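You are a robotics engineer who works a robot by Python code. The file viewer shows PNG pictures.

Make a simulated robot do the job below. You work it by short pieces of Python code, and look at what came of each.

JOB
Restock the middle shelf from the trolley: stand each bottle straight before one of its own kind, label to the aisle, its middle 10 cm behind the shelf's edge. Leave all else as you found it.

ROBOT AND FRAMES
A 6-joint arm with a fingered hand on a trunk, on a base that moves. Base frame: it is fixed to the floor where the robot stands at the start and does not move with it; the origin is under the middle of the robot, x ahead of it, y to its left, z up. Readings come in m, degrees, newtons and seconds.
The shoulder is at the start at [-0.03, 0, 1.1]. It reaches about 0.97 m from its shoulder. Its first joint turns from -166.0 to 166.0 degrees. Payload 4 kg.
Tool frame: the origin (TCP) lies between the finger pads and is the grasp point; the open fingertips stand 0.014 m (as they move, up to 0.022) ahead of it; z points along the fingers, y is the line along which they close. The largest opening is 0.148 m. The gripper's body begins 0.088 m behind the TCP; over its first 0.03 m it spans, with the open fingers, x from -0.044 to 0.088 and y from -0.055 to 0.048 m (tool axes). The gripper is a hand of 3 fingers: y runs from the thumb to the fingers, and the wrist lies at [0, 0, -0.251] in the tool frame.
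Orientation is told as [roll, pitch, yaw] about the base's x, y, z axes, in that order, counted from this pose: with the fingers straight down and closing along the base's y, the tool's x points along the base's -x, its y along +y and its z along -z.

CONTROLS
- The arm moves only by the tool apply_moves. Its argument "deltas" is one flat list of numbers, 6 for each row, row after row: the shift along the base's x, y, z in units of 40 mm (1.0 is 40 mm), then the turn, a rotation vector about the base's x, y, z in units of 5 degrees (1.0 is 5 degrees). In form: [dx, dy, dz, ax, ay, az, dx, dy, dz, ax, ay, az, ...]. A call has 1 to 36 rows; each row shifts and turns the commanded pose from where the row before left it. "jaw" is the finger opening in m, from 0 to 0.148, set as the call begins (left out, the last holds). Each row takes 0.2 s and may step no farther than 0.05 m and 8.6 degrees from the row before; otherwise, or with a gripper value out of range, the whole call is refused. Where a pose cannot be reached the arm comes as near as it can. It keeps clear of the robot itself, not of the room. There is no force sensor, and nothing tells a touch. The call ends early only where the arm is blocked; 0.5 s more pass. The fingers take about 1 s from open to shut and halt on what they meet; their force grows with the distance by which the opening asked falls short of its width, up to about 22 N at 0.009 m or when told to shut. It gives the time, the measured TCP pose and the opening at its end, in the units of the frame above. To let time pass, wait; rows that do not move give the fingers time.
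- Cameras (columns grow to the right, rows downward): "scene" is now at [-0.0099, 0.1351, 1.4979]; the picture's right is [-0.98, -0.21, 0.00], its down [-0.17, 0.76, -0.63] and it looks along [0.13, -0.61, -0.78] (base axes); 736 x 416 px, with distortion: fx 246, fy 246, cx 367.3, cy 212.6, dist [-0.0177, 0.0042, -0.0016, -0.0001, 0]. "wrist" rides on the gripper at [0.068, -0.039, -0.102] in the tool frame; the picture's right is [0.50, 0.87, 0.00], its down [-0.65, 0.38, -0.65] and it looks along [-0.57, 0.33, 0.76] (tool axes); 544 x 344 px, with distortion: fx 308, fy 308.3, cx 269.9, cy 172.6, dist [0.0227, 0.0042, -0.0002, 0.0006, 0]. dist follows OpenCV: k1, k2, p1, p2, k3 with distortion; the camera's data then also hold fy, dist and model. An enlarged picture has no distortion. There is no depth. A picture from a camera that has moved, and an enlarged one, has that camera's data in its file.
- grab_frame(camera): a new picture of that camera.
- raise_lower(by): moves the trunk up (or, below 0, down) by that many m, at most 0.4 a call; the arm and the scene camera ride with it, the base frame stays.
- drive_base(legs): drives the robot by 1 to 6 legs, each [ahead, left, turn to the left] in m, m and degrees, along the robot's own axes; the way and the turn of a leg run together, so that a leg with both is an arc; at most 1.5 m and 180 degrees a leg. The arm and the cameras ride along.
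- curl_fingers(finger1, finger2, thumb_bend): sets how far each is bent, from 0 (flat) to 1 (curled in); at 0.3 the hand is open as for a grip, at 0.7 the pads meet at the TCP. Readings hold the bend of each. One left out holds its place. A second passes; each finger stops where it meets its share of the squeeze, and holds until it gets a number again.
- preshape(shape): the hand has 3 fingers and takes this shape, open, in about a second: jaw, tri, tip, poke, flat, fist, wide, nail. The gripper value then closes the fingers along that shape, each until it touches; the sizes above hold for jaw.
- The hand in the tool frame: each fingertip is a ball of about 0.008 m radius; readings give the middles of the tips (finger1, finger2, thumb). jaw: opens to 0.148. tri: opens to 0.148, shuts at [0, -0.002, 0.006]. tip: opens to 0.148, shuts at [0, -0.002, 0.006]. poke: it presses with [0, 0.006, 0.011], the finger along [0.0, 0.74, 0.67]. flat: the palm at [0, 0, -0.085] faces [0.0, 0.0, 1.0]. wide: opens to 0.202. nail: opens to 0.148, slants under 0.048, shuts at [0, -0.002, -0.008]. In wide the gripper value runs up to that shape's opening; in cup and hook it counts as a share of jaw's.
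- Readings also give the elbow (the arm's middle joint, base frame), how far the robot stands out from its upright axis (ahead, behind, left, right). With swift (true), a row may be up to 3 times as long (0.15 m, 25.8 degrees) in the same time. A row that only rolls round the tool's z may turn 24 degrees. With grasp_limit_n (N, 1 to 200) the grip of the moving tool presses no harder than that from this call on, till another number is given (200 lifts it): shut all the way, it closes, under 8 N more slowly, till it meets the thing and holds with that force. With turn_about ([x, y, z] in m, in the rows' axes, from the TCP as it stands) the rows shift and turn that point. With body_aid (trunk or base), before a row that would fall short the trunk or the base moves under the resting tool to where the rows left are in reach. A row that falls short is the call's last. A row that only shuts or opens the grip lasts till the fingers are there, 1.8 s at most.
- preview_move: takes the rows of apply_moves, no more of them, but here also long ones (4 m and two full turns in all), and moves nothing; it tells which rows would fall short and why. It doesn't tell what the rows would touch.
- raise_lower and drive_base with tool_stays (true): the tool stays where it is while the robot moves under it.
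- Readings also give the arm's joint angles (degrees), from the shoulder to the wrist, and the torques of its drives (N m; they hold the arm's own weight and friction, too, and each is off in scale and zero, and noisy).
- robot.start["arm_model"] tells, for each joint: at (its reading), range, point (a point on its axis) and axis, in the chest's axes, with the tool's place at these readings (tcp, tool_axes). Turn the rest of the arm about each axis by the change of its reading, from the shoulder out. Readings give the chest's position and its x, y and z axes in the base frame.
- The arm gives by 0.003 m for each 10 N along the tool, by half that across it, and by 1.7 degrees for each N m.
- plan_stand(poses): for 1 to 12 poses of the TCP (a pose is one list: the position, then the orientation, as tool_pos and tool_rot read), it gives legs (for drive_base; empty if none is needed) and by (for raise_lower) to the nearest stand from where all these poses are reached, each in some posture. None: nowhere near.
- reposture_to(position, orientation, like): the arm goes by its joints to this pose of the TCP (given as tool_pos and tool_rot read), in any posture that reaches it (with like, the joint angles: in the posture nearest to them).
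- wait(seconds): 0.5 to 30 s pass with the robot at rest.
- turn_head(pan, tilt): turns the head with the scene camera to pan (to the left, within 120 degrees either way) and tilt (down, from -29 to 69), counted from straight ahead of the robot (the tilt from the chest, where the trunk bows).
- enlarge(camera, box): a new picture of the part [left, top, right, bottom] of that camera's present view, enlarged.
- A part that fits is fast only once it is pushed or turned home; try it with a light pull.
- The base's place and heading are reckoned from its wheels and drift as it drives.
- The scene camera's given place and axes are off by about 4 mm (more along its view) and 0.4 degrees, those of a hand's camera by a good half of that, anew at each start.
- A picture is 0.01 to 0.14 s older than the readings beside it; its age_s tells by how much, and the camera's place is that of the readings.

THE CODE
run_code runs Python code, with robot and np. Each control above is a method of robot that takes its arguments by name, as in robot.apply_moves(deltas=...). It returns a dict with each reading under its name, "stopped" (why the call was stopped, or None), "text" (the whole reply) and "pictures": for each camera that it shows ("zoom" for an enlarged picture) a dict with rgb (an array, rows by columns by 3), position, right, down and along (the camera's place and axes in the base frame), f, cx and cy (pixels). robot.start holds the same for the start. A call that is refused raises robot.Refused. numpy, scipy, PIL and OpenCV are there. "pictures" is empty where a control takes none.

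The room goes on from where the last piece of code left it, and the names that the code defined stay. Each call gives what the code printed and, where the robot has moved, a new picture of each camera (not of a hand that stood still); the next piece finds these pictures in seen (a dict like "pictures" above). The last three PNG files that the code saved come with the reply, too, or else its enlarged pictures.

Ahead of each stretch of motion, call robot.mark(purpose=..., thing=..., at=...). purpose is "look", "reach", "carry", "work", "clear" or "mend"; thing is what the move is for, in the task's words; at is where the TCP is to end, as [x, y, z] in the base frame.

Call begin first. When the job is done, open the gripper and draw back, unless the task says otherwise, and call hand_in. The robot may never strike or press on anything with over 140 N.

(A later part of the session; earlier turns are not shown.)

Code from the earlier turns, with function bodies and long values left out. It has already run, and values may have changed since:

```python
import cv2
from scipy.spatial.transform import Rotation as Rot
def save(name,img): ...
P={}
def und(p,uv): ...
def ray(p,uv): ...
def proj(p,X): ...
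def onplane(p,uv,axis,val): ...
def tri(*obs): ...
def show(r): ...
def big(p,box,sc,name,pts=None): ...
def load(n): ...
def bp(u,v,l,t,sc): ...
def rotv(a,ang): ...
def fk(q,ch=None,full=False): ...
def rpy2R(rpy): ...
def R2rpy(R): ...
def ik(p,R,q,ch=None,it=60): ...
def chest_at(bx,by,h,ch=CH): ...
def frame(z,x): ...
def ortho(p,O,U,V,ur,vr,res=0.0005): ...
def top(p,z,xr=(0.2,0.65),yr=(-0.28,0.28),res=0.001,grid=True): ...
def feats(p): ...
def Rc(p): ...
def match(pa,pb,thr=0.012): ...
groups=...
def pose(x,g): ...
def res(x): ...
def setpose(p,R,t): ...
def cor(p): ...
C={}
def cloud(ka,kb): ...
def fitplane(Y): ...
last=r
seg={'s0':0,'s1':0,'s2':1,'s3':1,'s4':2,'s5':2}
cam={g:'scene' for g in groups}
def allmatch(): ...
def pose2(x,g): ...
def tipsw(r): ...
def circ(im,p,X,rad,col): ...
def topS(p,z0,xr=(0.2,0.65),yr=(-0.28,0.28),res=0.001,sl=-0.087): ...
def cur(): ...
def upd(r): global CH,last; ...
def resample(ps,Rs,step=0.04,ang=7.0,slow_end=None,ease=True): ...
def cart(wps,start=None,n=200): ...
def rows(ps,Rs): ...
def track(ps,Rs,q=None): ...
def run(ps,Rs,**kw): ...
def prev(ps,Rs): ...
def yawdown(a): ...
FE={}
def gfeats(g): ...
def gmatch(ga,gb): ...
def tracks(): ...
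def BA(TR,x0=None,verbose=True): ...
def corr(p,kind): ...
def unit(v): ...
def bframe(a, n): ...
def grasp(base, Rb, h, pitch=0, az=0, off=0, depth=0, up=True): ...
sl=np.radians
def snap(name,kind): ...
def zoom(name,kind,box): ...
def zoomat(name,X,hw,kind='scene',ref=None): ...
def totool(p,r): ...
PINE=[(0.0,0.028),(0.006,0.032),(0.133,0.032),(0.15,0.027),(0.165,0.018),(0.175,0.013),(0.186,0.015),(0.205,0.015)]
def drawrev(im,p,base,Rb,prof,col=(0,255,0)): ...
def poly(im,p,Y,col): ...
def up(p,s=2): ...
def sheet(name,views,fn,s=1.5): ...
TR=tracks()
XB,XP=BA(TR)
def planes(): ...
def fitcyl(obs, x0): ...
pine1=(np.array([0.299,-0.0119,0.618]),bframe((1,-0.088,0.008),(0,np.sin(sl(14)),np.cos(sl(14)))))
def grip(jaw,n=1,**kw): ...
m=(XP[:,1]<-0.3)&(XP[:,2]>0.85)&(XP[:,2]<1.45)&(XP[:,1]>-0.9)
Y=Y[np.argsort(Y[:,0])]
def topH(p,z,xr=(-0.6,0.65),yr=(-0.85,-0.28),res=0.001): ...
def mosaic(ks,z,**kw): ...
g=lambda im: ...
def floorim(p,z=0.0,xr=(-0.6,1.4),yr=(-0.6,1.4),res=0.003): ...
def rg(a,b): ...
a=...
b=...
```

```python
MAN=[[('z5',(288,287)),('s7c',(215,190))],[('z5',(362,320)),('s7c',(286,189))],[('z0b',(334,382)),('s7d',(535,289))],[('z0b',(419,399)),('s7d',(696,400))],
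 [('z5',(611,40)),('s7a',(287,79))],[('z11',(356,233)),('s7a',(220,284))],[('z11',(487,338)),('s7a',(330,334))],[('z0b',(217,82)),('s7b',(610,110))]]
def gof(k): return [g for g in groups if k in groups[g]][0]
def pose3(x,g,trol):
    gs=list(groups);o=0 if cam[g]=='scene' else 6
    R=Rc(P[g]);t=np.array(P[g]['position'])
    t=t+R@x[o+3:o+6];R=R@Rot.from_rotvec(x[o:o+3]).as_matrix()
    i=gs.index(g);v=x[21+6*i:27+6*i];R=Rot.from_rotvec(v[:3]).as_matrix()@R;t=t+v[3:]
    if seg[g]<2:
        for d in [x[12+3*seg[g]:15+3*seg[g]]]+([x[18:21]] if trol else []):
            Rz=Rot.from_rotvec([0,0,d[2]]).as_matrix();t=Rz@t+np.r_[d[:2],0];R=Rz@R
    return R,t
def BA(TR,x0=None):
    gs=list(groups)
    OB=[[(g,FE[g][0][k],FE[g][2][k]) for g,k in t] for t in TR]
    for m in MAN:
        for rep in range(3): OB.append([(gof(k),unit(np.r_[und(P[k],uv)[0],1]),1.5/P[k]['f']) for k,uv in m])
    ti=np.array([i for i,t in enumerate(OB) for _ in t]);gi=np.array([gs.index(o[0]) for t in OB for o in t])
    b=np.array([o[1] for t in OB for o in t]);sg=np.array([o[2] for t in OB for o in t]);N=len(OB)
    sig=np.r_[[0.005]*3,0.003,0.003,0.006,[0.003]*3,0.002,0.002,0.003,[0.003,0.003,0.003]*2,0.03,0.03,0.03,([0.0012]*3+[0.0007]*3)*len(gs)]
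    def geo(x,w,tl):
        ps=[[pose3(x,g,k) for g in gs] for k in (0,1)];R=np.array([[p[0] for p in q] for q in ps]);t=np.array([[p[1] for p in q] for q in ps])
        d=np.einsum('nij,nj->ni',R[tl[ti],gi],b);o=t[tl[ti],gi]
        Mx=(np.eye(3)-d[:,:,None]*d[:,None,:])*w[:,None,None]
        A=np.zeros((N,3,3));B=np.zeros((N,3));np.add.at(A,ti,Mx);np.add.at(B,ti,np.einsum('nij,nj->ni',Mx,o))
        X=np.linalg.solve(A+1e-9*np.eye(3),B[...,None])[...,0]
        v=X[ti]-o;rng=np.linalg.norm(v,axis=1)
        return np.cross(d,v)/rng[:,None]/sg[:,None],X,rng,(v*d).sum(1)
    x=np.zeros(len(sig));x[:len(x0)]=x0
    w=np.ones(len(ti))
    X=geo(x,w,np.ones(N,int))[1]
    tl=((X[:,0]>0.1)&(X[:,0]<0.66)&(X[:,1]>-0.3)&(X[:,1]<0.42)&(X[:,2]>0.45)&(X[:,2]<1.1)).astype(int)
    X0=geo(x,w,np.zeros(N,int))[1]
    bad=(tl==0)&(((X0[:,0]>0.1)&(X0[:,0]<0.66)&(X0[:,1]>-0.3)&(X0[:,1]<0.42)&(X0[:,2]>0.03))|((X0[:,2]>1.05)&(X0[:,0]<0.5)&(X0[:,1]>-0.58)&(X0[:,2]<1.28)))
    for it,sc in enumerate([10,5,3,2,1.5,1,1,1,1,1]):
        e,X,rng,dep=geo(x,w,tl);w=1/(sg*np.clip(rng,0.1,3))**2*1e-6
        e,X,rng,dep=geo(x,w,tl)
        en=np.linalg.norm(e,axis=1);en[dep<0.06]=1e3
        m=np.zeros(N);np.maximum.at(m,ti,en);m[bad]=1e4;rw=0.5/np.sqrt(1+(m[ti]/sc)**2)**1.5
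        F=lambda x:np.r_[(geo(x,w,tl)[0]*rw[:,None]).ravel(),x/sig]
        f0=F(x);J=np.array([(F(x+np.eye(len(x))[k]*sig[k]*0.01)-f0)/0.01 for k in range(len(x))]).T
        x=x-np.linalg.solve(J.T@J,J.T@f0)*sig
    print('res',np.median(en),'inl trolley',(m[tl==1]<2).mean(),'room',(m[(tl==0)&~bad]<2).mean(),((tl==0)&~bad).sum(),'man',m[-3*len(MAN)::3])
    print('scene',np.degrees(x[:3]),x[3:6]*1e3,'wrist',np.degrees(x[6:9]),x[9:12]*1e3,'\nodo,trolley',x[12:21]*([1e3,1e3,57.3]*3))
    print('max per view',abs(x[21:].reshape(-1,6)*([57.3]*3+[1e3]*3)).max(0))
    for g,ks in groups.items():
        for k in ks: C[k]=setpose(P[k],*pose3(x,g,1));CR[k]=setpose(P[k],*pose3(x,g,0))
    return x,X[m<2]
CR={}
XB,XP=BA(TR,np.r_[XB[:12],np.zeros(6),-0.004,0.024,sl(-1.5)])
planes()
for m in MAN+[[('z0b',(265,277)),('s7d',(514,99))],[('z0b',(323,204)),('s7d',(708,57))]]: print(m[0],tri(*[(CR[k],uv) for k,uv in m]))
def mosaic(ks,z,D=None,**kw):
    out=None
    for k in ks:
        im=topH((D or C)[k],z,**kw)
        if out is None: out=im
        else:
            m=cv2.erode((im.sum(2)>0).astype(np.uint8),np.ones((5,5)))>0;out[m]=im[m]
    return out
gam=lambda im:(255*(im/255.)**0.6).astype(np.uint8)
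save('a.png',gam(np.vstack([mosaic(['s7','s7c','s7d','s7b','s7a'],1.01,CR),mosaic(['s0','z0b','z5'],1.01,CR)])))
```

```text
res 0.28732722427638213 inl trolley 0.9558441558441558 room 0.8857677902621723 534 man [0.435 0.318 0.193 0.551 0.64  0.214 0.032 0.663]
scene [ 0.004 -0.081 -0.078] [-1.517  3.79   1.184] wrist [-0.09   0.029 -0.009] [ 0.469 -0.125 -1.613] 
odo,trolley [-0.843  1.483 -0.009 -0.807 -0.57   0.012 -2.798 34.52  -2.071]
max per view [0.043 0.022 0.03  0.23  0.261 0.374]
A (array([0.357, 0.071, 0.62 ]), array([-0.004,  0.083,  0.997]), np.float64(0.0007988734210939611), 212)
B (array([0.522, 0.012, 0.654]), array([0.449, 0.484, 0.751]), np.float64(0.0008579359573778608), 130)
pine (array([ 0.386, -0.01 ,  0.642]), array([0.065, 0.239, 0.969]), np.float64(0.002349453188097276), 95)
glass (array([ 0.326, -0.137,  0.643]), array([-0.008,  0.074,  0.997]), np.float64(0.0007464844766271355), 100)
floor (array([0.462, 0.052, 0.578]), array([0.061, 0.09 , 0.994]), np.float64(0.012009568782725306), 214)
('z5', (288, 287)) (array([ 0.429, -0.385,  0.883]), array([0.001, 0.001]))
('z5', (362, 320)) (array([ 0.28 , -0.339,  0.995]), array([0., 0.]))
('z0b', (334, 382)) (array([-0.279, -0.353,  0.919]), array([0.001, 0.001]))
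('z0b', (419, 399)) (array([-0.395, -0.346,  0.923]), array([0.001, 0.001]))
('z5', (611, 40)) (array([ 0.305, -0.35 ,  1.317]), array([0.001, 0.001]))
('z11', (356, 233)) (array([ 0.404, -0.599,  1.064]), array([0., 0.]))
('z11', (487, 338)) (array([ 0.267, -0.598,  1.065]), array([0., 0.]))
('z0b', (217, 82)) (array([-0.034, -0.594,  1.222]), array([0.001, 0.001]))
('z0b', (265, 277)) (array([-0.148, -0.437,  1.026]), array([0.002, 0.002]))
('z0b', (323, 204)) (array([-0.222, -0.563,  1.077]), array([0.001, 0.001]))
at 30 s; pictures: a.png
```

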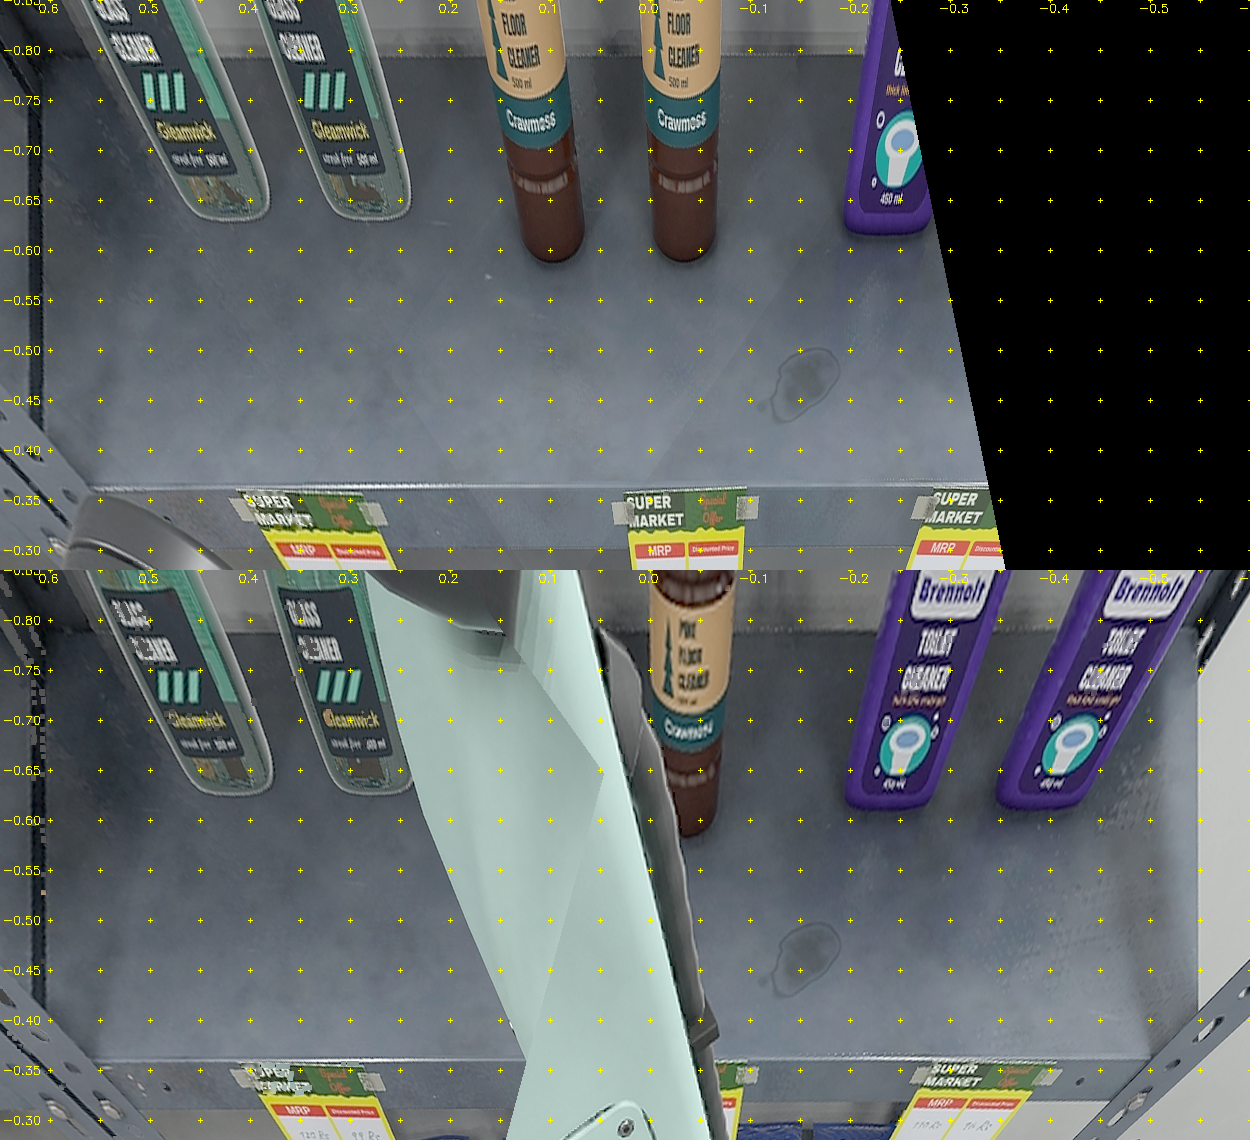

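```python
print('far rear rim',tri((C['z4'],(192,58)),(C['z19'],(160,103)),(C['w4'],(203,199)),(C['w2'],(283,198))))
print('far front rim',tri((C['z4'],(489,58)),(C['z19'],(437,57)),(C['s0'],bp(705,152,0,150,3))))
print('far front rim',tri((C['z19'],(437,57)),(C['w6'],(285,293))))
print('bumper',tri((C['z4'],(548,150)),(C['z19'],(514,116)),(C['w6'],(143,258))))
print('flap top far',tri((C['z3'],(10,65)),(C['z18'],(74,143)),(C['w0'],(298,105))))
print('flap hinge',tri((C['z6'],(305,104)),(C['z12'],(302,26)),(C['z13'],(490,205))))
print('handle end',tri((C['z6'],(75,230)),(C['z12'],(97,135)),(C['z13'],(430,62)),(C['z19'],(245,360))))
print('strut cap',tri((C['z6'],(285,167)),(C['z12'],(310,79)),(C['z13'],(479,237))))
print('pine cap',tri((C['z2'],(303,325)),(C['z3'],(162,280)),(C['z14'],(203,95)),(C['z18'],(244,292))))
print('nozzle',tri((C['z21'],(55,101)),(C['w4'],(142,47.5)),(C['w6z'],(452,131)),(C['z3'],(192,70)),(C['w0'],(218,44))))
print('B tip',tri((C['z21'],(405,10)),(C['w6z'],(302,303))))
TRo={'fr':np.array([0.615,0.315,0.99]),'ff':np.array([0.585,-0.335,0.83]),'nf':np.array([0.235,-0.32,0.83]),'nr':np.array([0.13,0.30,0.99])}
TFl={'fr':np.array([0.555,0.215,0.555]),'ff':np.array([0.53,-0.205,0.595]),'nf':np.array([0.25,-0.20,0.595]),'nr':np.array([0.235,0.215,0.555])}
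def drawtrolley(im,q):
    ks=['fr','ff','nf','nr','fr']
    def seg_(a,b): poly(im,q,np.linspace(a,b,20),(255,255,0))
    for a,b in zip(ks,ks[1:]): seg_(TRo[a],TRo[b]);seg_(TFl[a],TFl[b]);seg_(TRo[a],TFl[a])
sheet('a.png',[C['z4'],C['z19'],C['z0a'],C['w6'],C['z13'],C['w4']],drawtrolley,1.7)
```

```text
far rear rim (array([0.628, 0.321, 0.97 ]), array([0.001, 0.004, 0.005, 0.002]))
far front rim (array([ 0.585, -0.33 ,  0.822]), array([0.003, 0.001, 0.003]))
far front rim (array([ 0.632, -0.375,  0.784]), array([0.008, 0.008]))
bumper (array([ 0.321, -0.324,  0.82 ]), array([0.004, 0.006, 0.002]))
flap top far (array([0.503, 0.282, 0.89 ]), array([0.001, 0.002, 0.002]))
flap hinge (array([0.225, 0.227, 0.695]), array([0.001, 0.   , 0.001]))
handle end (array([0.117, 0.386, 1.028]), array([0.001, 0.001, 0.004, 0.003]))
strut cap (array([0.123, 0.254, 0.959]), array([0., 0., 0.]))
pine cap (array([0.343, 0.208, 0.771]), array([0.001, 0.001, 0.001, 0.   ]))
nozzle (array([0.496, 0.137, 0.833]), array([0.002, 0.002, 0.001, 0.001, 0.002]))
B tip (array([ 0.537, -0.135,  0.708]), array([0., 0.]))
at 30 s; pictures: a.png
```

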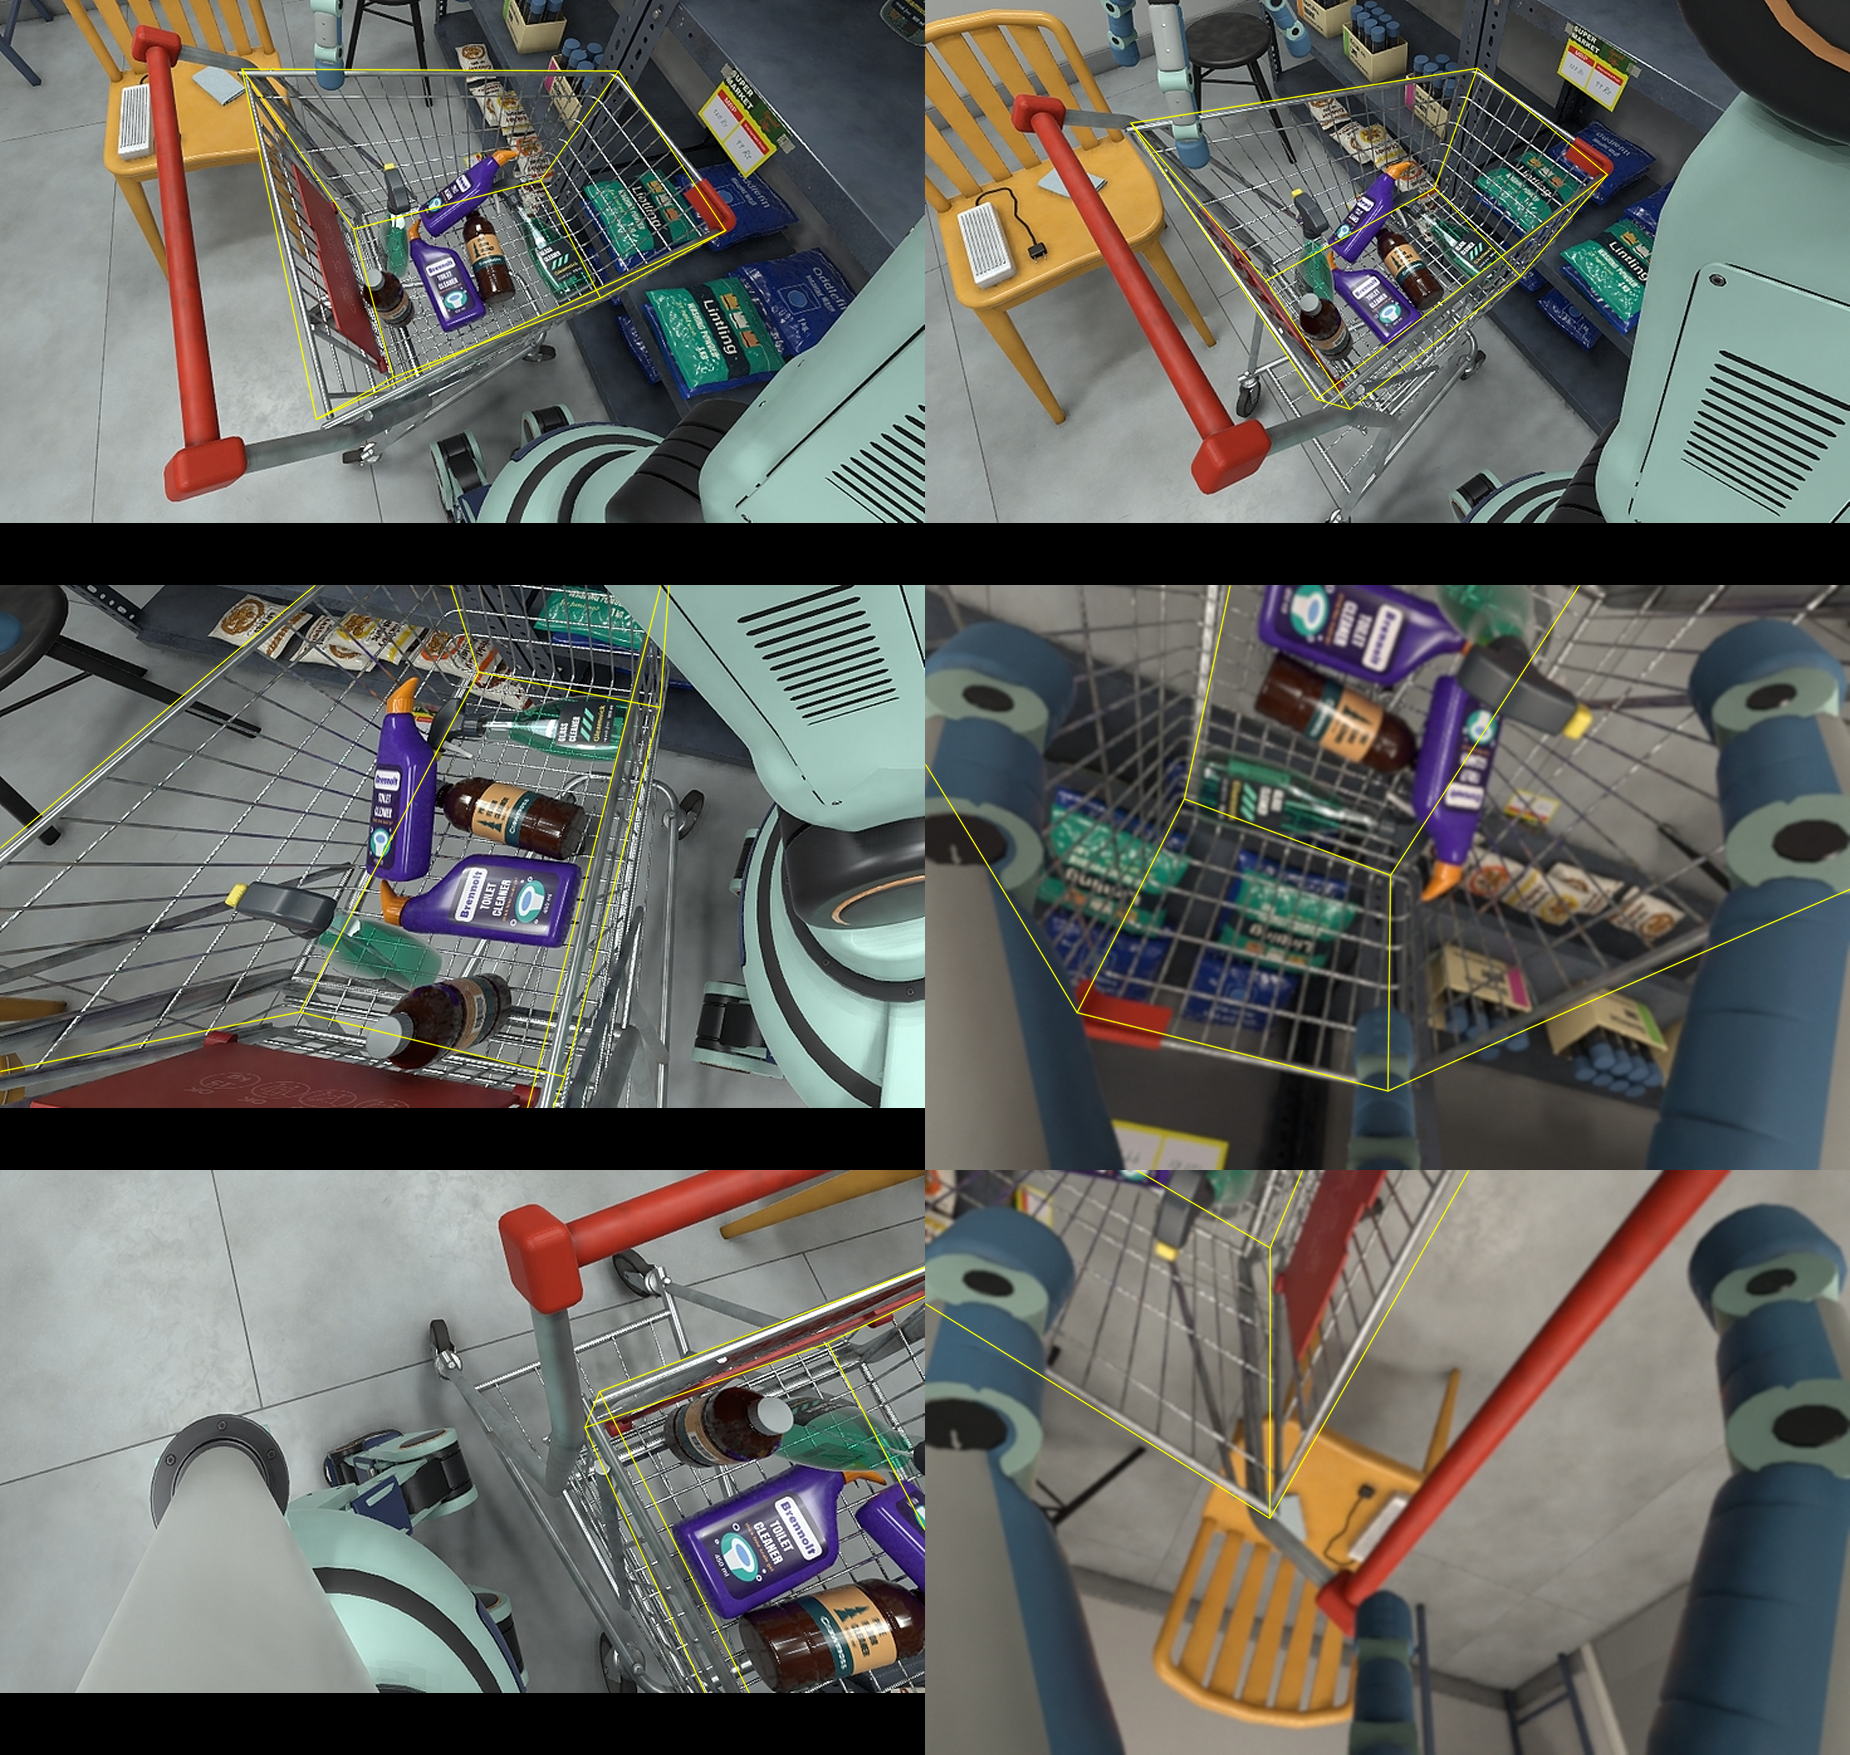

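```python
from scipy.spatial import cKDTree
def quad(a,b,c,d,s=0.008):
    n=int(max(np.linalg.norm(b-a),np.linalg.norm(c-d))/s)+2;m=int(max(np.linalg.norm(d-a),np.linalg.norm(c-b))/s)+2
    u,v=np.meshgrid(np.linspace(0,1,n),np.linspace(0,1,m));u=u.reshape(-1,1);v=v.reshape(-1,1)
    return (a*(1-u)+b*u)*(1-v)+(d*(1-u)+c*u)*v
def box(x,y,z,s=0.008):
    out=[];L=[x,y,z]
    for k in range(3):
        i,j=[n for n in range(3) if n!=k]
        for val in L[k]:
            def pt(a,b):
                p=np.zeros(3);p[k]=val;p[i]=L[i][a];p[j]=L[j][b];return p
            out.append(quad(pt(0,0),pt(1,0),pt(1,1),pt(0,1),s))
    return np.vstack(out)
ZS,YE=1.017,-0.355
ENV={}
def setenv(n,pts): ENV[n]=cKDTree(pts)
for n,(a,b) in {'far':('fr','ff'),'front':('ff','nf'),'near':('nf','nr'),'rear':('nr','fr')}.items(): setenv(n,quad(TRo[a],TRo[b],TFl[b],TFl[a]))
setenv('floor',quad(TFl['fr'],TFl['ff'],TFl['nf'],TFl['nr']))
setenv('handle',np.vstack([box((0.09,0.65),(0.36,0.42),(1.0,1.06)),box((0.11,0.14),(0.22,0.38),(0.95,1.03))]))
setenv('board',box((-0.54,1.2),(-0.79,YE),(ZS-0.045,ZS)))
setenv('upper',np.vstack([box((-0.54,1.2),(-0.79,YE),(1.37,1.42)),box((0.30,0.44),(YE-0.002,YE+0.002),(1.31,1.42)),box((-0.37,-0.235),(YE-0.002,YE+0.002),(1.31,1.42))]))
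setenv('posts',np.vstack([box((0.545,0.66),(YE-0.045,YE+0.005),(0.5,1.6)),box((-0.545,-0.485),(YE-0.045,YE+0.005),(0.5,1.6))]))
setenv('stock',np.vstack([box((x-w,x+w),(y-0.06,y),(ZS,ZS+h)) for x,w,y,h in [(0.415,0.047,-0.61,0.28),(0.274,0.047,-0.61,0.28),(0.095,0.032,-0.575,0.21),(-0.033,0.032,-0.575,0.21),(-0.232,0.044,-0.6,0.25),(-0.383,0.044,-0.6,0.25)]]))
def revpts(base,Rb,prof):
    hs=np.arange(0,prof[-1][0],0.006);rs=np.interp(hs,*np.array(prof).T);th=np.linspace(0,2*np.pi,24,endpoint=False)
    return np.array([np.array(base)+Rb@np.array([r_*np.cos(t),r_*np.sin(t),h]) for h,r_ in zip(hs,rs) for t in th])
def handsph(rad=(0.06,0.06,0.06)):
    S=[(0,0,z,0.045) for z in (-0.22,-0.19,-0.16)]+[(0,0,-0.135,0.052),(0.072,-0.042,-0.11,0.024),(0.05,-0.03,-0.14,0.02)]
    for a,r_ in zip((30,150,270),rad):
        d=np.array([np.cos(sl(a)),np.sin(sl(a))])
        for rr,z,s in [(r_,0.005,0.009),(r_+0.001,-0.008,0.010),(0.35*r_+0.04 if r_>0.05 else 0.6*r_+0.028,-0.024,0.011),(0.062,-0.04,0.011),(0.062,-0.054,0.012),(0.052,-0.073,0.012),(0.035,-0.105,0.022)]:
            S.append((*(d*rr),z,s))
    return np.array(S)
def bottlesph(base,Rb,kind):
    if kind=='pine': L=[(0,h,0.032) for h in (0.03,0.06,0.09,0.12,0.14)]+[(0,0.17,0.018),(0,0.192,0.017)]+[(u,0.008,0.008) for u in(-0.024,0.024)]
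    if kind=='toilet': L=[(u,h,0.025) for h in (0.024,0.06,0.1,0.135) for u in(-0.02,0.02)]+[(-0.02,0.17,0.022),(-0.025,0.205,0.016),(-0.005,0.235,0.012)]
    if kind=='glass': L=[(u,h,0.027) for h in (0.026,0.06,0.09) for u in(-0.02,0.02)]+[(0,0.13,0.034),(0,0.17,0.024),(0,0.2,0.018),(0,0.23,0.018),(0.02,0.255,0.018),(-0.01,0.258,0.018),(-0.04,0.258,0.016),(-0.04,0.22,0.01)]
    return np.array([np.r_[np.array(base)+Rb@np.array([u,0,h]),s] for u,h,s in L])
def clear(Q,hs=None,held=None,skip=(),top=6):
    hs=handsph() if hs is None else hs;res={}
    for i,q in enumerate(Q):
        x,R,pts,axs=fk(q,full=True)
        parts={'upper':np.c_[np.linspace(pts[1],pts[3],8),np.r_[[0.075]*7,0.085]],'fore':np.c_[np.linspace(pts[4],pts[5],6),np.r_[[0.06]*5,0.065]],
               'hand':np.c_[hs[:6,:3]@R.T+x,hs[:6,3]],'fing':np.c_[hs[6:,:3]@R.T+x,hs[6:,3]]}
        if held is not None: parts['bottle']=np.c_[held[:,:3]@R.T+x,held[:,3]]
        for pn,S in parts.items():
            for en,t in ENV.items():
                if en in skip: continue
                d=(t.query(S[:,:3],distance_upper_bound=0.3)[0]-S[:,3]).min()
                if d<res.get((pn,en),(9,))[0]: res[pn,en]=(d,i)
    print('clear:',', '.join('%s-%s %.0f@%d'%(k[0],k[1],v[0]*1e3,v[1]) for k,v in sorted(res.items(),key=lambda kv:kv[1][0])[:top]))
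p0,R0c=cur();a=pine1[1][:,2]
robot.mark(purpose='carry',thing='pine floor cleaner bottle',at=[-0.033,-0.455,1.1])
wps=[(p0-a*0.02+[0,0,0.002],R0c),(p0-a*0.038+[0,0,0.006],R0c),(p0-a*0.044+[0,0.002,0.03],R0c),(p0-a*0.044+[0,0.008,0.10],R0c)]
ps,Rs=resample(*cart(wps),step=0.014)
print(len(ps));r=run(ps,Rs);show(r);print(r['fingertips'])
snap('w10','wrist');zoomat('s10z',[0.42,0,0.66],70)
```

```text
12
err [-1.271  1.843 -0.249] [-0.099  0.01  -0.088]
stopped None
clock 32.7
tool_pos [0.3313, -0.0272, 0.7195]
tool_rot [7.2, -6.8, 174.0]
finger_gap 0.0429
bend [0.7, 0.7, 0.45]
joint angles [20.5, 49.6, 0.0, 98.4, -11.4, 29.0, 85.4]
joint torques [2.01, -20.63, -0.9, -3.24, -0.07, 0.12, -0.04]
elbow [0.2052, 0.072, 1.2694]
robot x, y, heading [-0.0853, 0.1824, 0.2]
trunk travel left (down, up) [-0.251, 0.065]
chest position [-0.1437, 0.1835, 1.1048]
head pan, tilt [-34.9, 52.1]
[[0.0074, 0.0034, 0.0074], [-0.0066, 0.0036, 0.0073], [0.0006, -0.0555, 0.006]]
at 33 s; pictures: scene, wrist, 080_zoom.png
```

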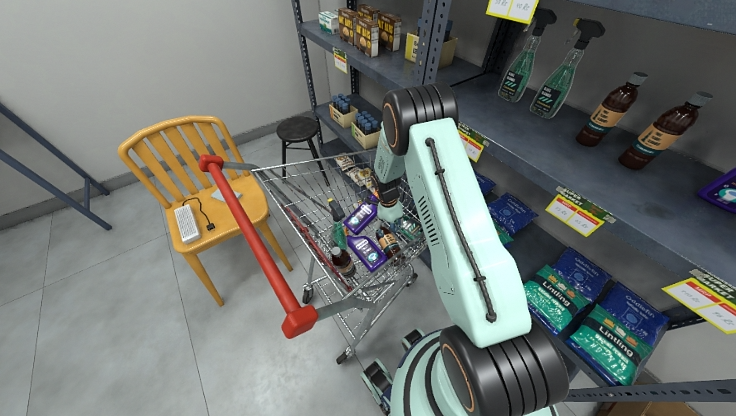

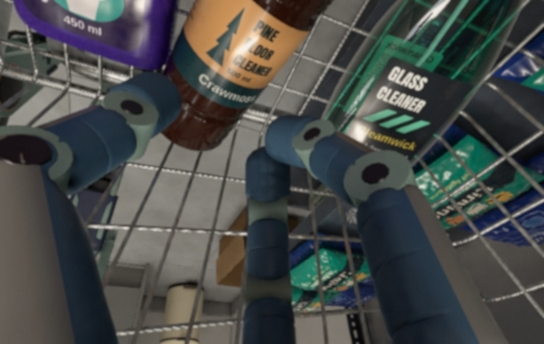

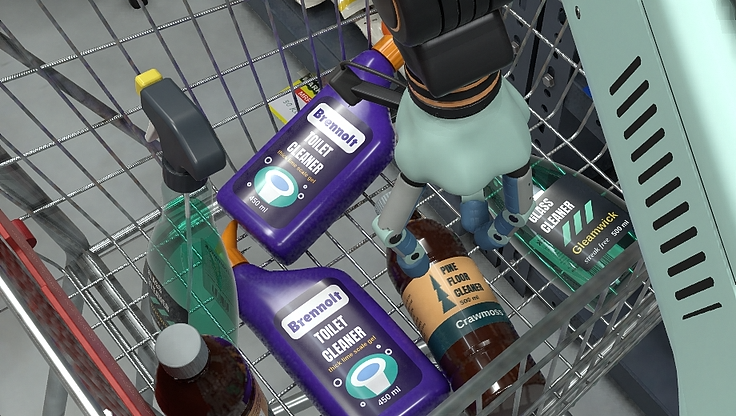

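```python
for k in ('w7','w7z','w8','w9','s8z','s9z'):
    if k in ('w8','w9'): C[k]=corr(P[k],'wrist')
    if k in ('s8z','s9z'): C[k]=corr(P[k],'scene')
zoom('w10z','wrist',[90,0,370,177]);zoomat('s10y',[0.35,-0.02,0.63],45);zoomat('s10x',[0.5,0,0.63],45)
ims=[topS(C[k],0.612,xr=(0.2,0.6),yr=(-0.24,0.24),res=0.0007) for k in ('w10','s10z')]
save('a.png',np.hstack(ims))
save('b.png',np.vstack([np.hstack([P['s10y']['rgb'],P['s10x']['rgb']]),np.pad(cv2.resize(P['w10z']['rgb'],None,fx=1.5,fy=1.5,interpolation=cv2.INTER_CUBIC),((0,0),(0,1472-816),(0,0)))]))
```

```text
at 35 s; pictures: a.png, b.png
```

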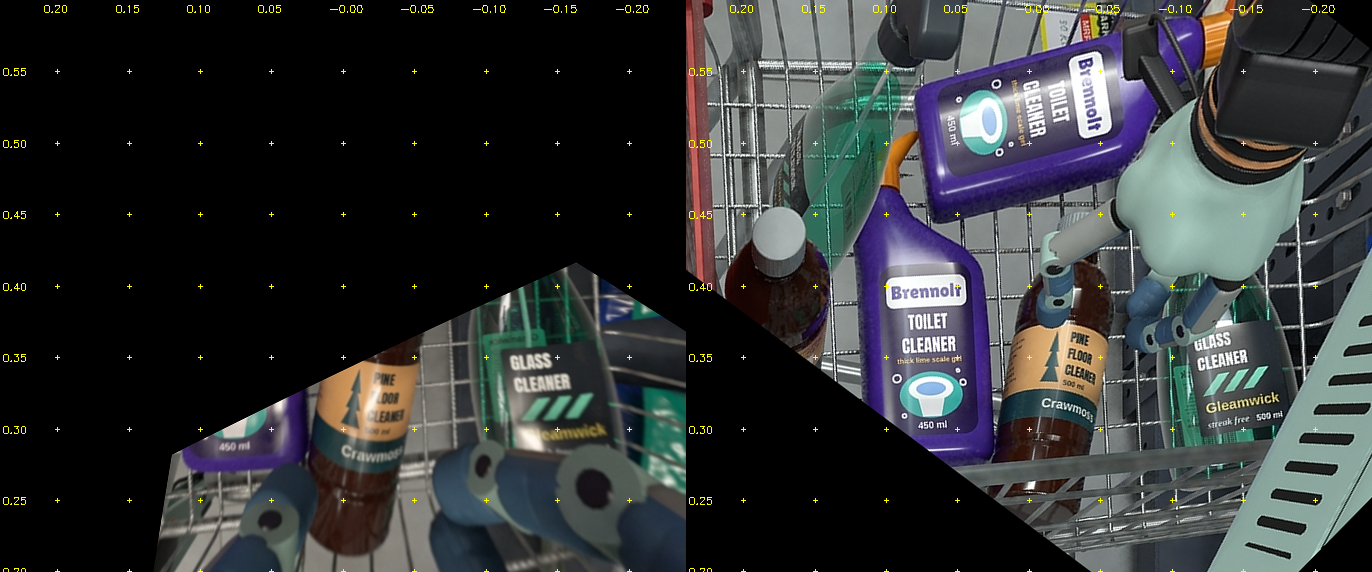

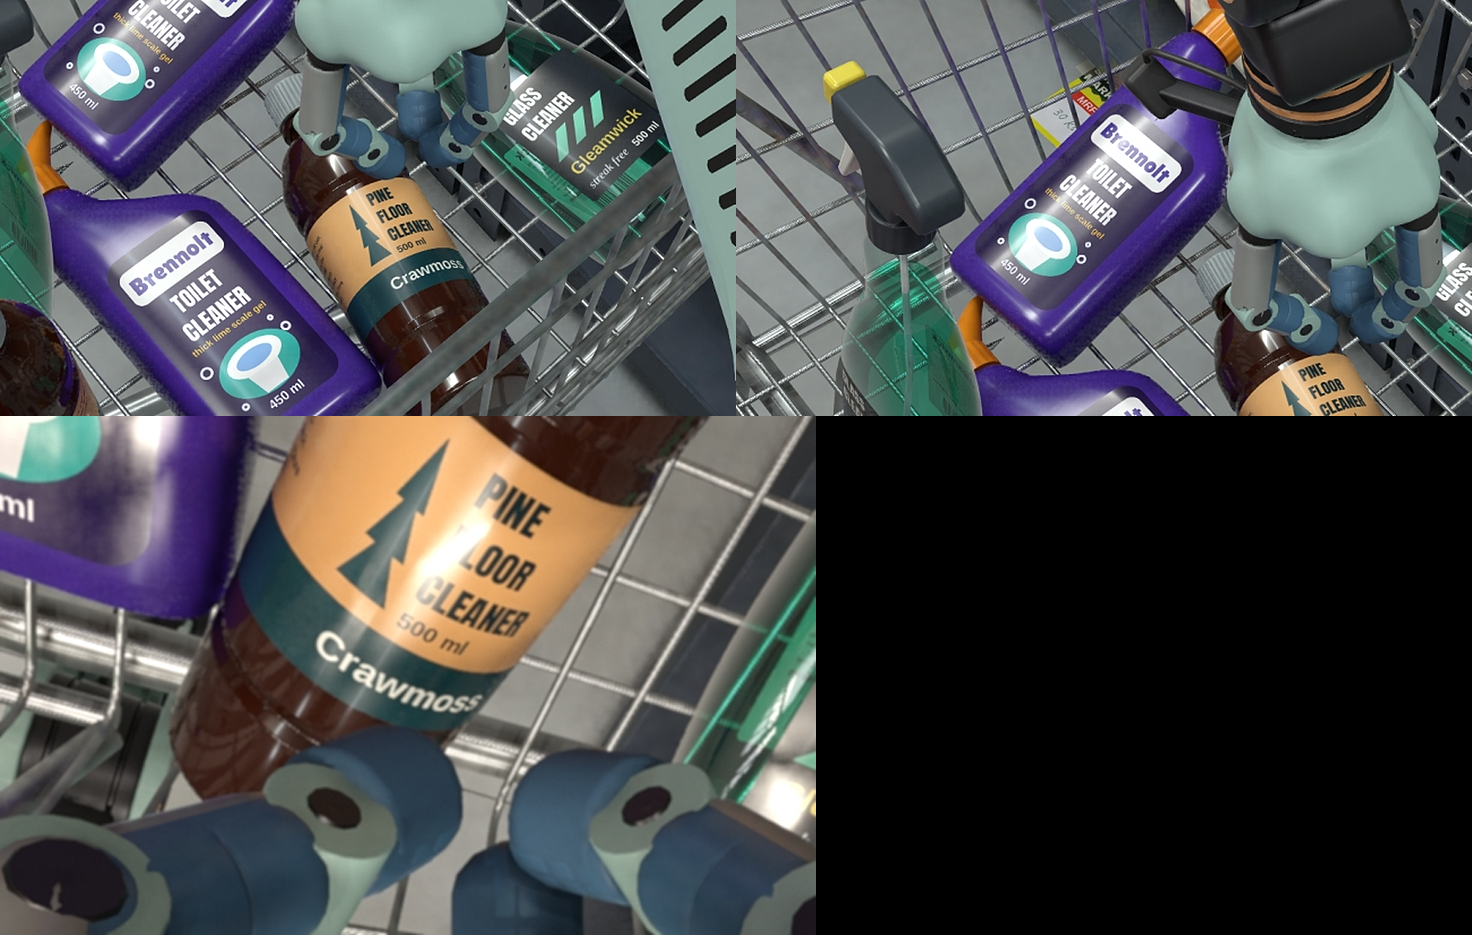

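```python
def edgesnap(p,uvs,nrm,rng=5):
    return uvs
obs=[(C['w10z'],(u/1.5,(v-416)/1.5)) for u,v in [(288,425),(272,490),(240,575),(176,715),(640,508),(520,662),(487,708),(700,425)]]+\
    [(C['s10y'],uv) for uv in [(306,238),(325,280),(345,313),(417,181),(462,248),(490,302)]]
x,f=fitcyl(obs,[-0.02,0.615,-0.15,0,0.032]);print(x,f)
ax=unit([1,x[2],x[3]]);c=np.array([0.38,x[0],x[1]])
pine1=(c+ax*(0.249-0.38)/ax[0],bframe(ax,(0,np.sin(sl(-10)),np.cos(sl(-10)))))
print(pine1)
sheet('a.png',[C['w10z'],C['s10y'],C['w10'],C['s10x']],lambda im,q:drawrev(im,q,*pine1,PINE))
```

```text
[-0.023  0.618 -0.154  0.003  0.032] [ 2.085 -0.052 -1.144 -0.935 -0.003 -0.595 -0.271 -0.43  -1.706  0.951  0.806  1.016  1.609 -1.33   0.325]
(array([ 0.249, -0.003,  0.618]), array([[ 0.149, -0.029,  0.988],
       [ 0.974, -0.169, -0.152],
       [ 0.172,  0.985,  0.003]]))
at 35 s; pictures: a.png
```

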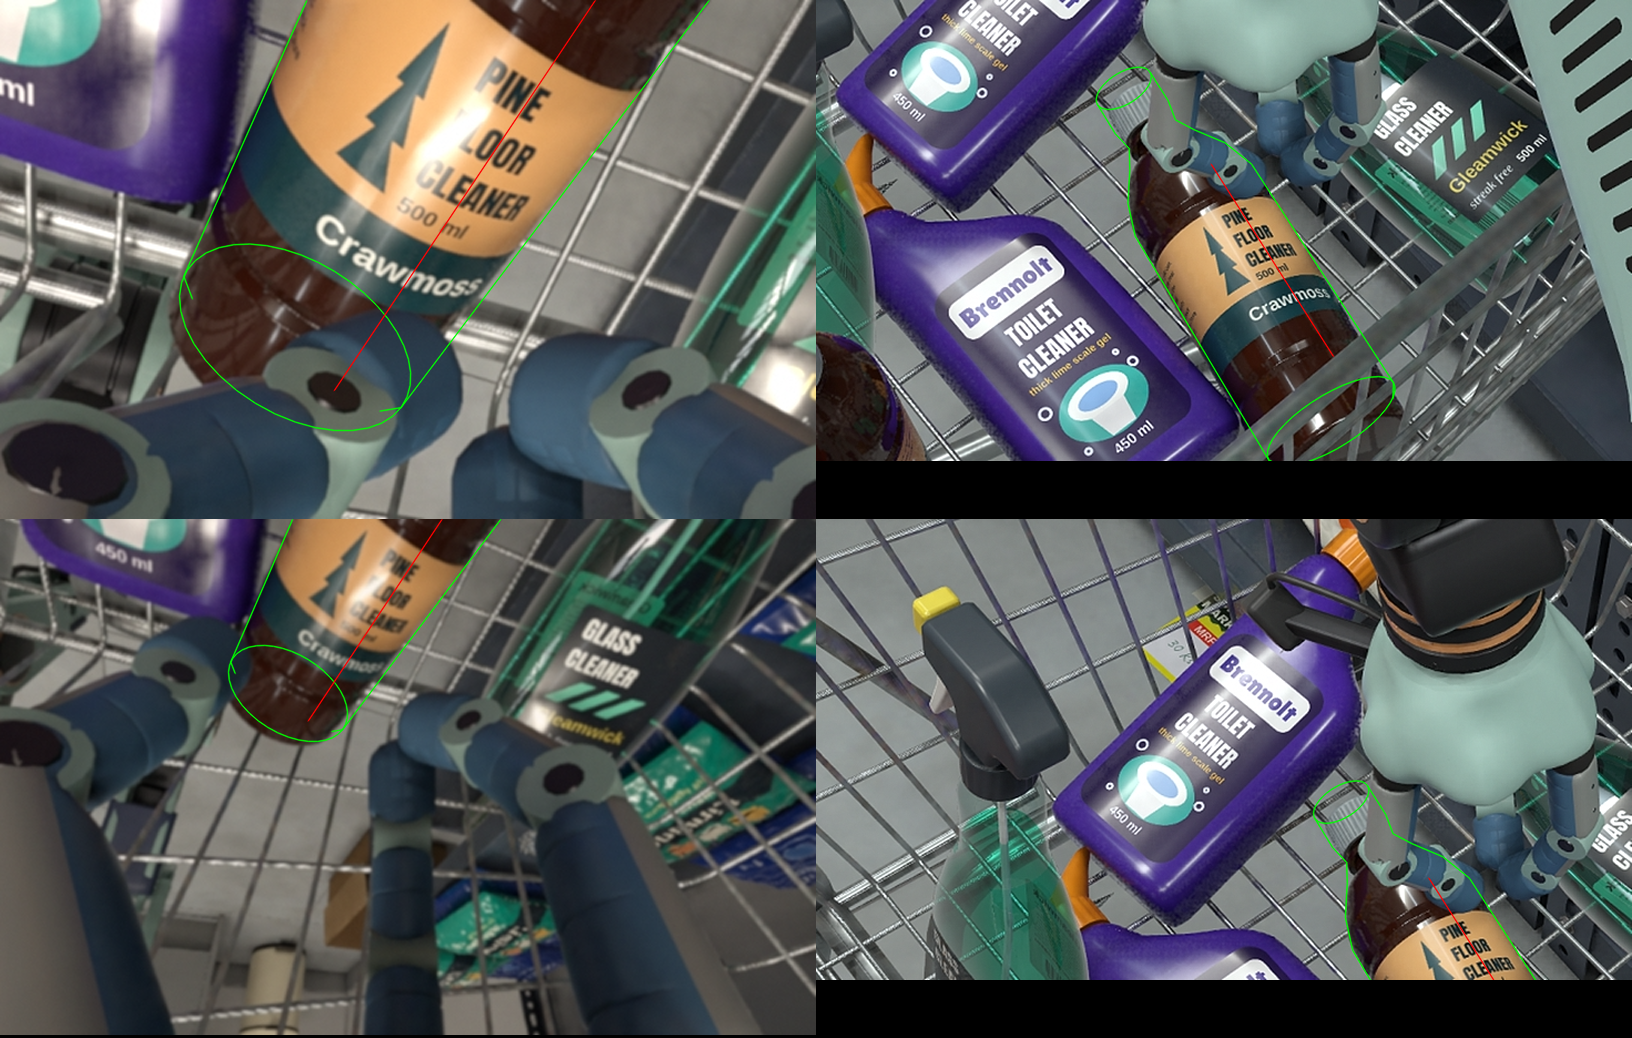

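```python
pine1=(pine1[0]-ax*0.004+[0,0,-0.001],pine1[1])
G1=grasp(*pine1,0.090,2,-13,0.024,-0.010);G=grasp(*pine1,0.090,2,-13,0.029,0.012);print(G)
robot.mark(purpose='mend',thing='pine floor cleaner bottle',at=[float(v) for v in G[0]])
ps,Rs=resample(*cart([(G1[0]-G[1][:,2]*0.055,G[1]),(G1[0]-G[1][:,2]*0.03,G[1]),G1,G]),step=0.011,ang=3)
Q,E=track(ps,Rs);clear(Q);print(len(ps))
r=run(ps,Rs,jaw=0.11);show(r);print(r['fingertips'])
snap('w11','wrist');zoomat('s11z',G[0],50)
sheet('a.png',[C['w11'],C['s11z']],lambda im,q:drawrev(im,q,*pine1,PINE))
```

```text
(array([ 0.33 , -0.045,  0.607]), array([[ 0.988, -0.152, -0.04 ],
       [-0.154, -0.987, -0.049],
       [-0.032,  0.054, -0.998]]))
clear: fing-floor 9@12, fing-near 23@12, hand-near 64@12, fore-near 76@12, upper-handle 88@12, hand-floor 109@12
13
err [ 0.568 -0.125 -0.832] [0.324 0.038 0.142]
stopped None
clock 37.8
tool_pos [0.3301, -0.0454, 0.6058]
tool_rot [2.8, -1.9, 171.3]
finger_gap 0.1086
bend [0.41, 0.4, 0.41]
joint angles [24.3, 64.4, 0.0, 90.9, 1.5, 17.7, 73.2]
joint torques [3.21, -22.75, -0.7, -2.36, -0.19, -0.22, 0.03]
elbow [0.225, 0.0377, 1.1777]
robot x, y, heading [-0.0853, 0.1824, 0.2]
trunk travel left (down, up) [-0.251, 0.065]
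chest position [-0.1437, 0.1835, 1.1048]
head pan, tilt [-34.9, 52.1]
[[0.054, 0.0311, 0.0068], [-0.0538, 0.0305, 0.0061], [0.0002, -0.0637, 0.0059]]
at 38 s; pictures: scene, wrist, a.png
```

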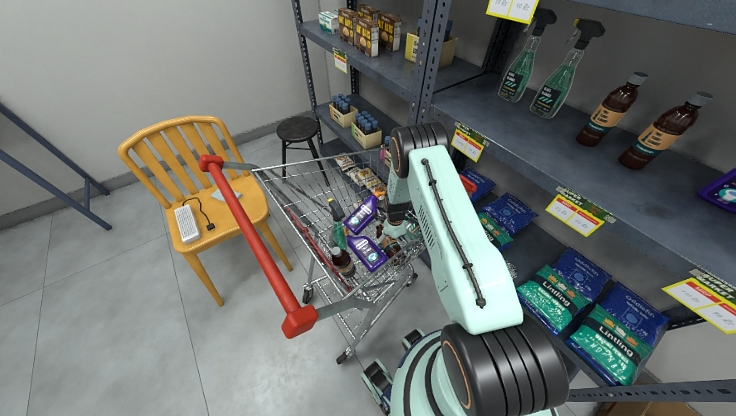

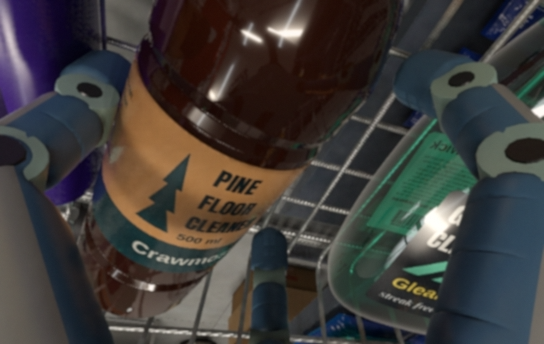

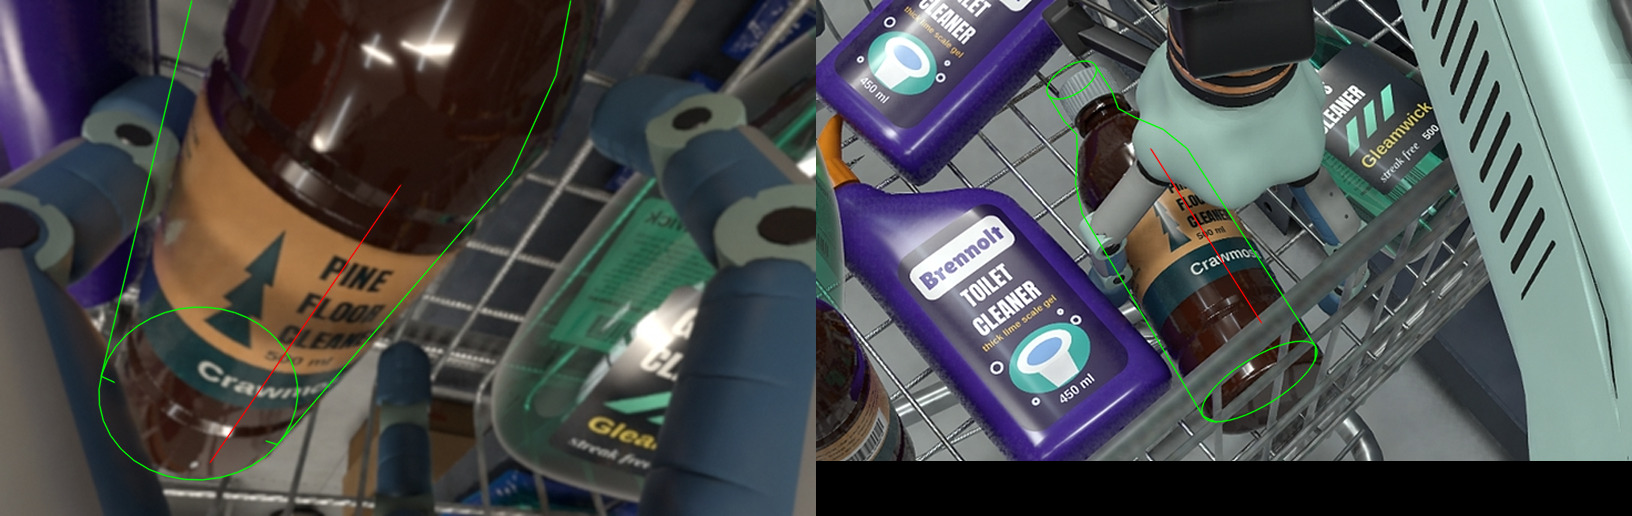

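```python
r=grip(0.0);show(r);print(r['fingertips'])
snap('w12','wrist');r12=last
p0,R0c=cur()
robot.mark(purpose='carry',thing='pine floor cleaner bottle',at=[-0.033,-0.455,1.1])
ps,Rs=resample(*cart([(p0+[0.006,-0.002,0.012],R0c),(p0+[0.016,0.0,0.07],R0c)]),step=0.012)
r=run(ps,Rs);show(r);print(r['fingertips'])
snap('w13','wrist');zoomat('s13z',cur()[0],55)
save('a.png',np.hstack([P['w12']['rgb'],P['w13']['rgb']]))
```

```text
stopped None
clock 41.3
tool_pos [0.3302, -0.0459, 0.6061]
tool_rot [2.9, -1.8, 171.3]
finger_gap 0.0623
bend [0.62, 0.62, 0.42]
joint angles [24.3, 64.4, 0.0, 91.0, 1.2, 17.6, 73.5]
joint torques [2.5, -21.87, -0.93, -2.35, -0.14, -0.12, -0.04]
elbow [0.2247, 0.0375, 1.1784]
robot x, y, heading [-0.0853, 0.1824, 0.2]
trunk travel left (down, up) [-0.251, 0.065]
chest position [-0.1437, 0.1834, 1.1048]
head pan, tilt [-34.9, 52.1]
[[0.0196, 0.0125, 0.0064], [-0.0182, 0.0113, 0.0059], [0.0002, -0.0637, 0.0059]]
err [ 0.4 -0.9 -0.1] [ 0.   0.  -0.1]
stopped None
clock 43.4
tool_pos [0.3466, -0.0468, 0.676]
tool_rot [2.9, -1.8, 171.2]
finger_gap 0.0311
bend [0.71, 0.68, 0.53]
joint angles [24.0, 55.6, 0.0, 94.1, 0.9, 23.2, 74.1]
joint torques [2.62, -22.39, -1.0, -2.65, 0.01, -0.04, -0.07]
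elbow [0.2102, 0.0471, 1.2315]
robot x, y, heading [-0.0853, 0.1824, 0.2]
trunk travel left (down, up) [-0.251, 0.065]
chest position [-0.1436, 0.1834, 1.1048]
head pan, tilt [-34.9, 52.1]
[[0.0044, 0.0027, 0.0063], [-0.0106, 0.0062, 0.0064], [0.0002, -0.0387, 0.0043]]
at 44 s; pictures: scene, wrist, a.png
```

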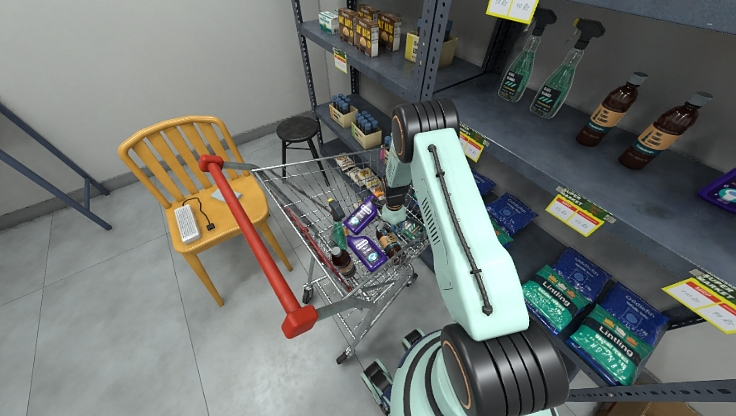

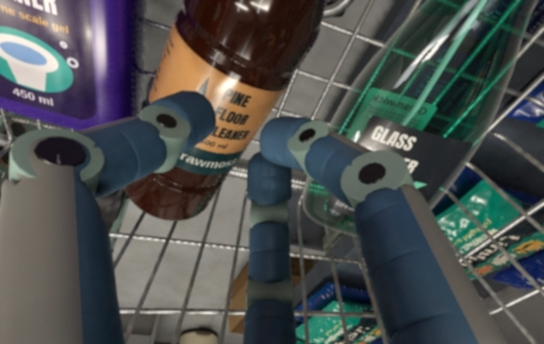

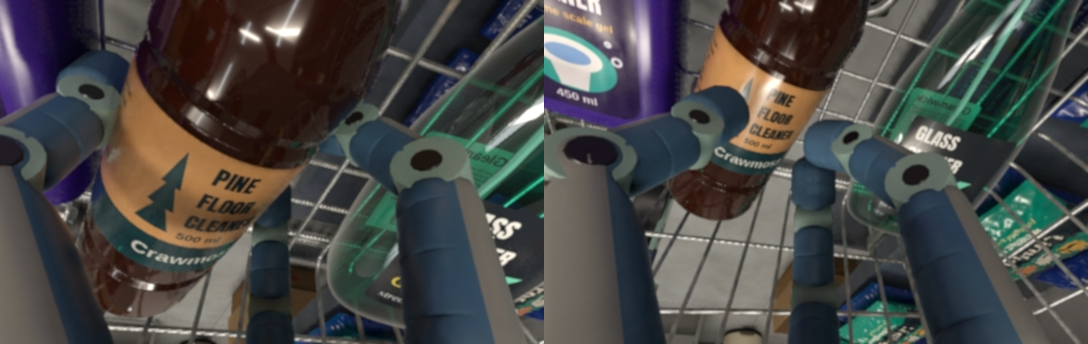

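```python
zoomat('s13y',[0.35,-0.02,0.63],45);zoom('w13z','wrist',[70,0,420,221])
sheet('a.png',[C['w13'],C['s13z'],C['w13z'],C['s13y']],lambda im,q:drawrev(im,q,*pine1,PINE))
print(r12['text'])
```

```text
clock: 41.3
tool_pos: [0.3302, -0.0459, 0.6061]
tool_rot: [2.9, -1.8, 171.3]
finger_gap: 0.0623
shape: jaw
bend: [0.62, 0.62, 0.42]
fingertips: [[0.0196, 0.0125, 0.0064], [-0.0182, 0.0113, 0.0059], [0.0002, -0.0637, 0.0059]]
joint angles: [24.3, 64.4, 0.0, 91.0, 1.2, 17.6, 73.5]
joint torques: [2.5, -21.87, -0.93, -2.35, -0.14, -0.12, -0.04]
elbow: [0.2247, 0.0375, 1.1784]
joints allow a turn about the tool's z of: [100.0, -240.0]
trunk travel left (down, up): [-0.251, 0.065]
robot x, y, heading: [-0.0853, 0.1824, 0.2]
stands out: [0.518, 0.292, 0.356, 0.276]
chest position: [-0.1437, 0.1834, 1.1048]
chest axes: [[0.9882, 0.0013, -0.1531], [-0.0013, 1.0, 0.0], [0.1531, 0.0002, 0.9882]]
head pan, tilt: [-34.9, 52.1]
at 45 s; pictures: a.png
```

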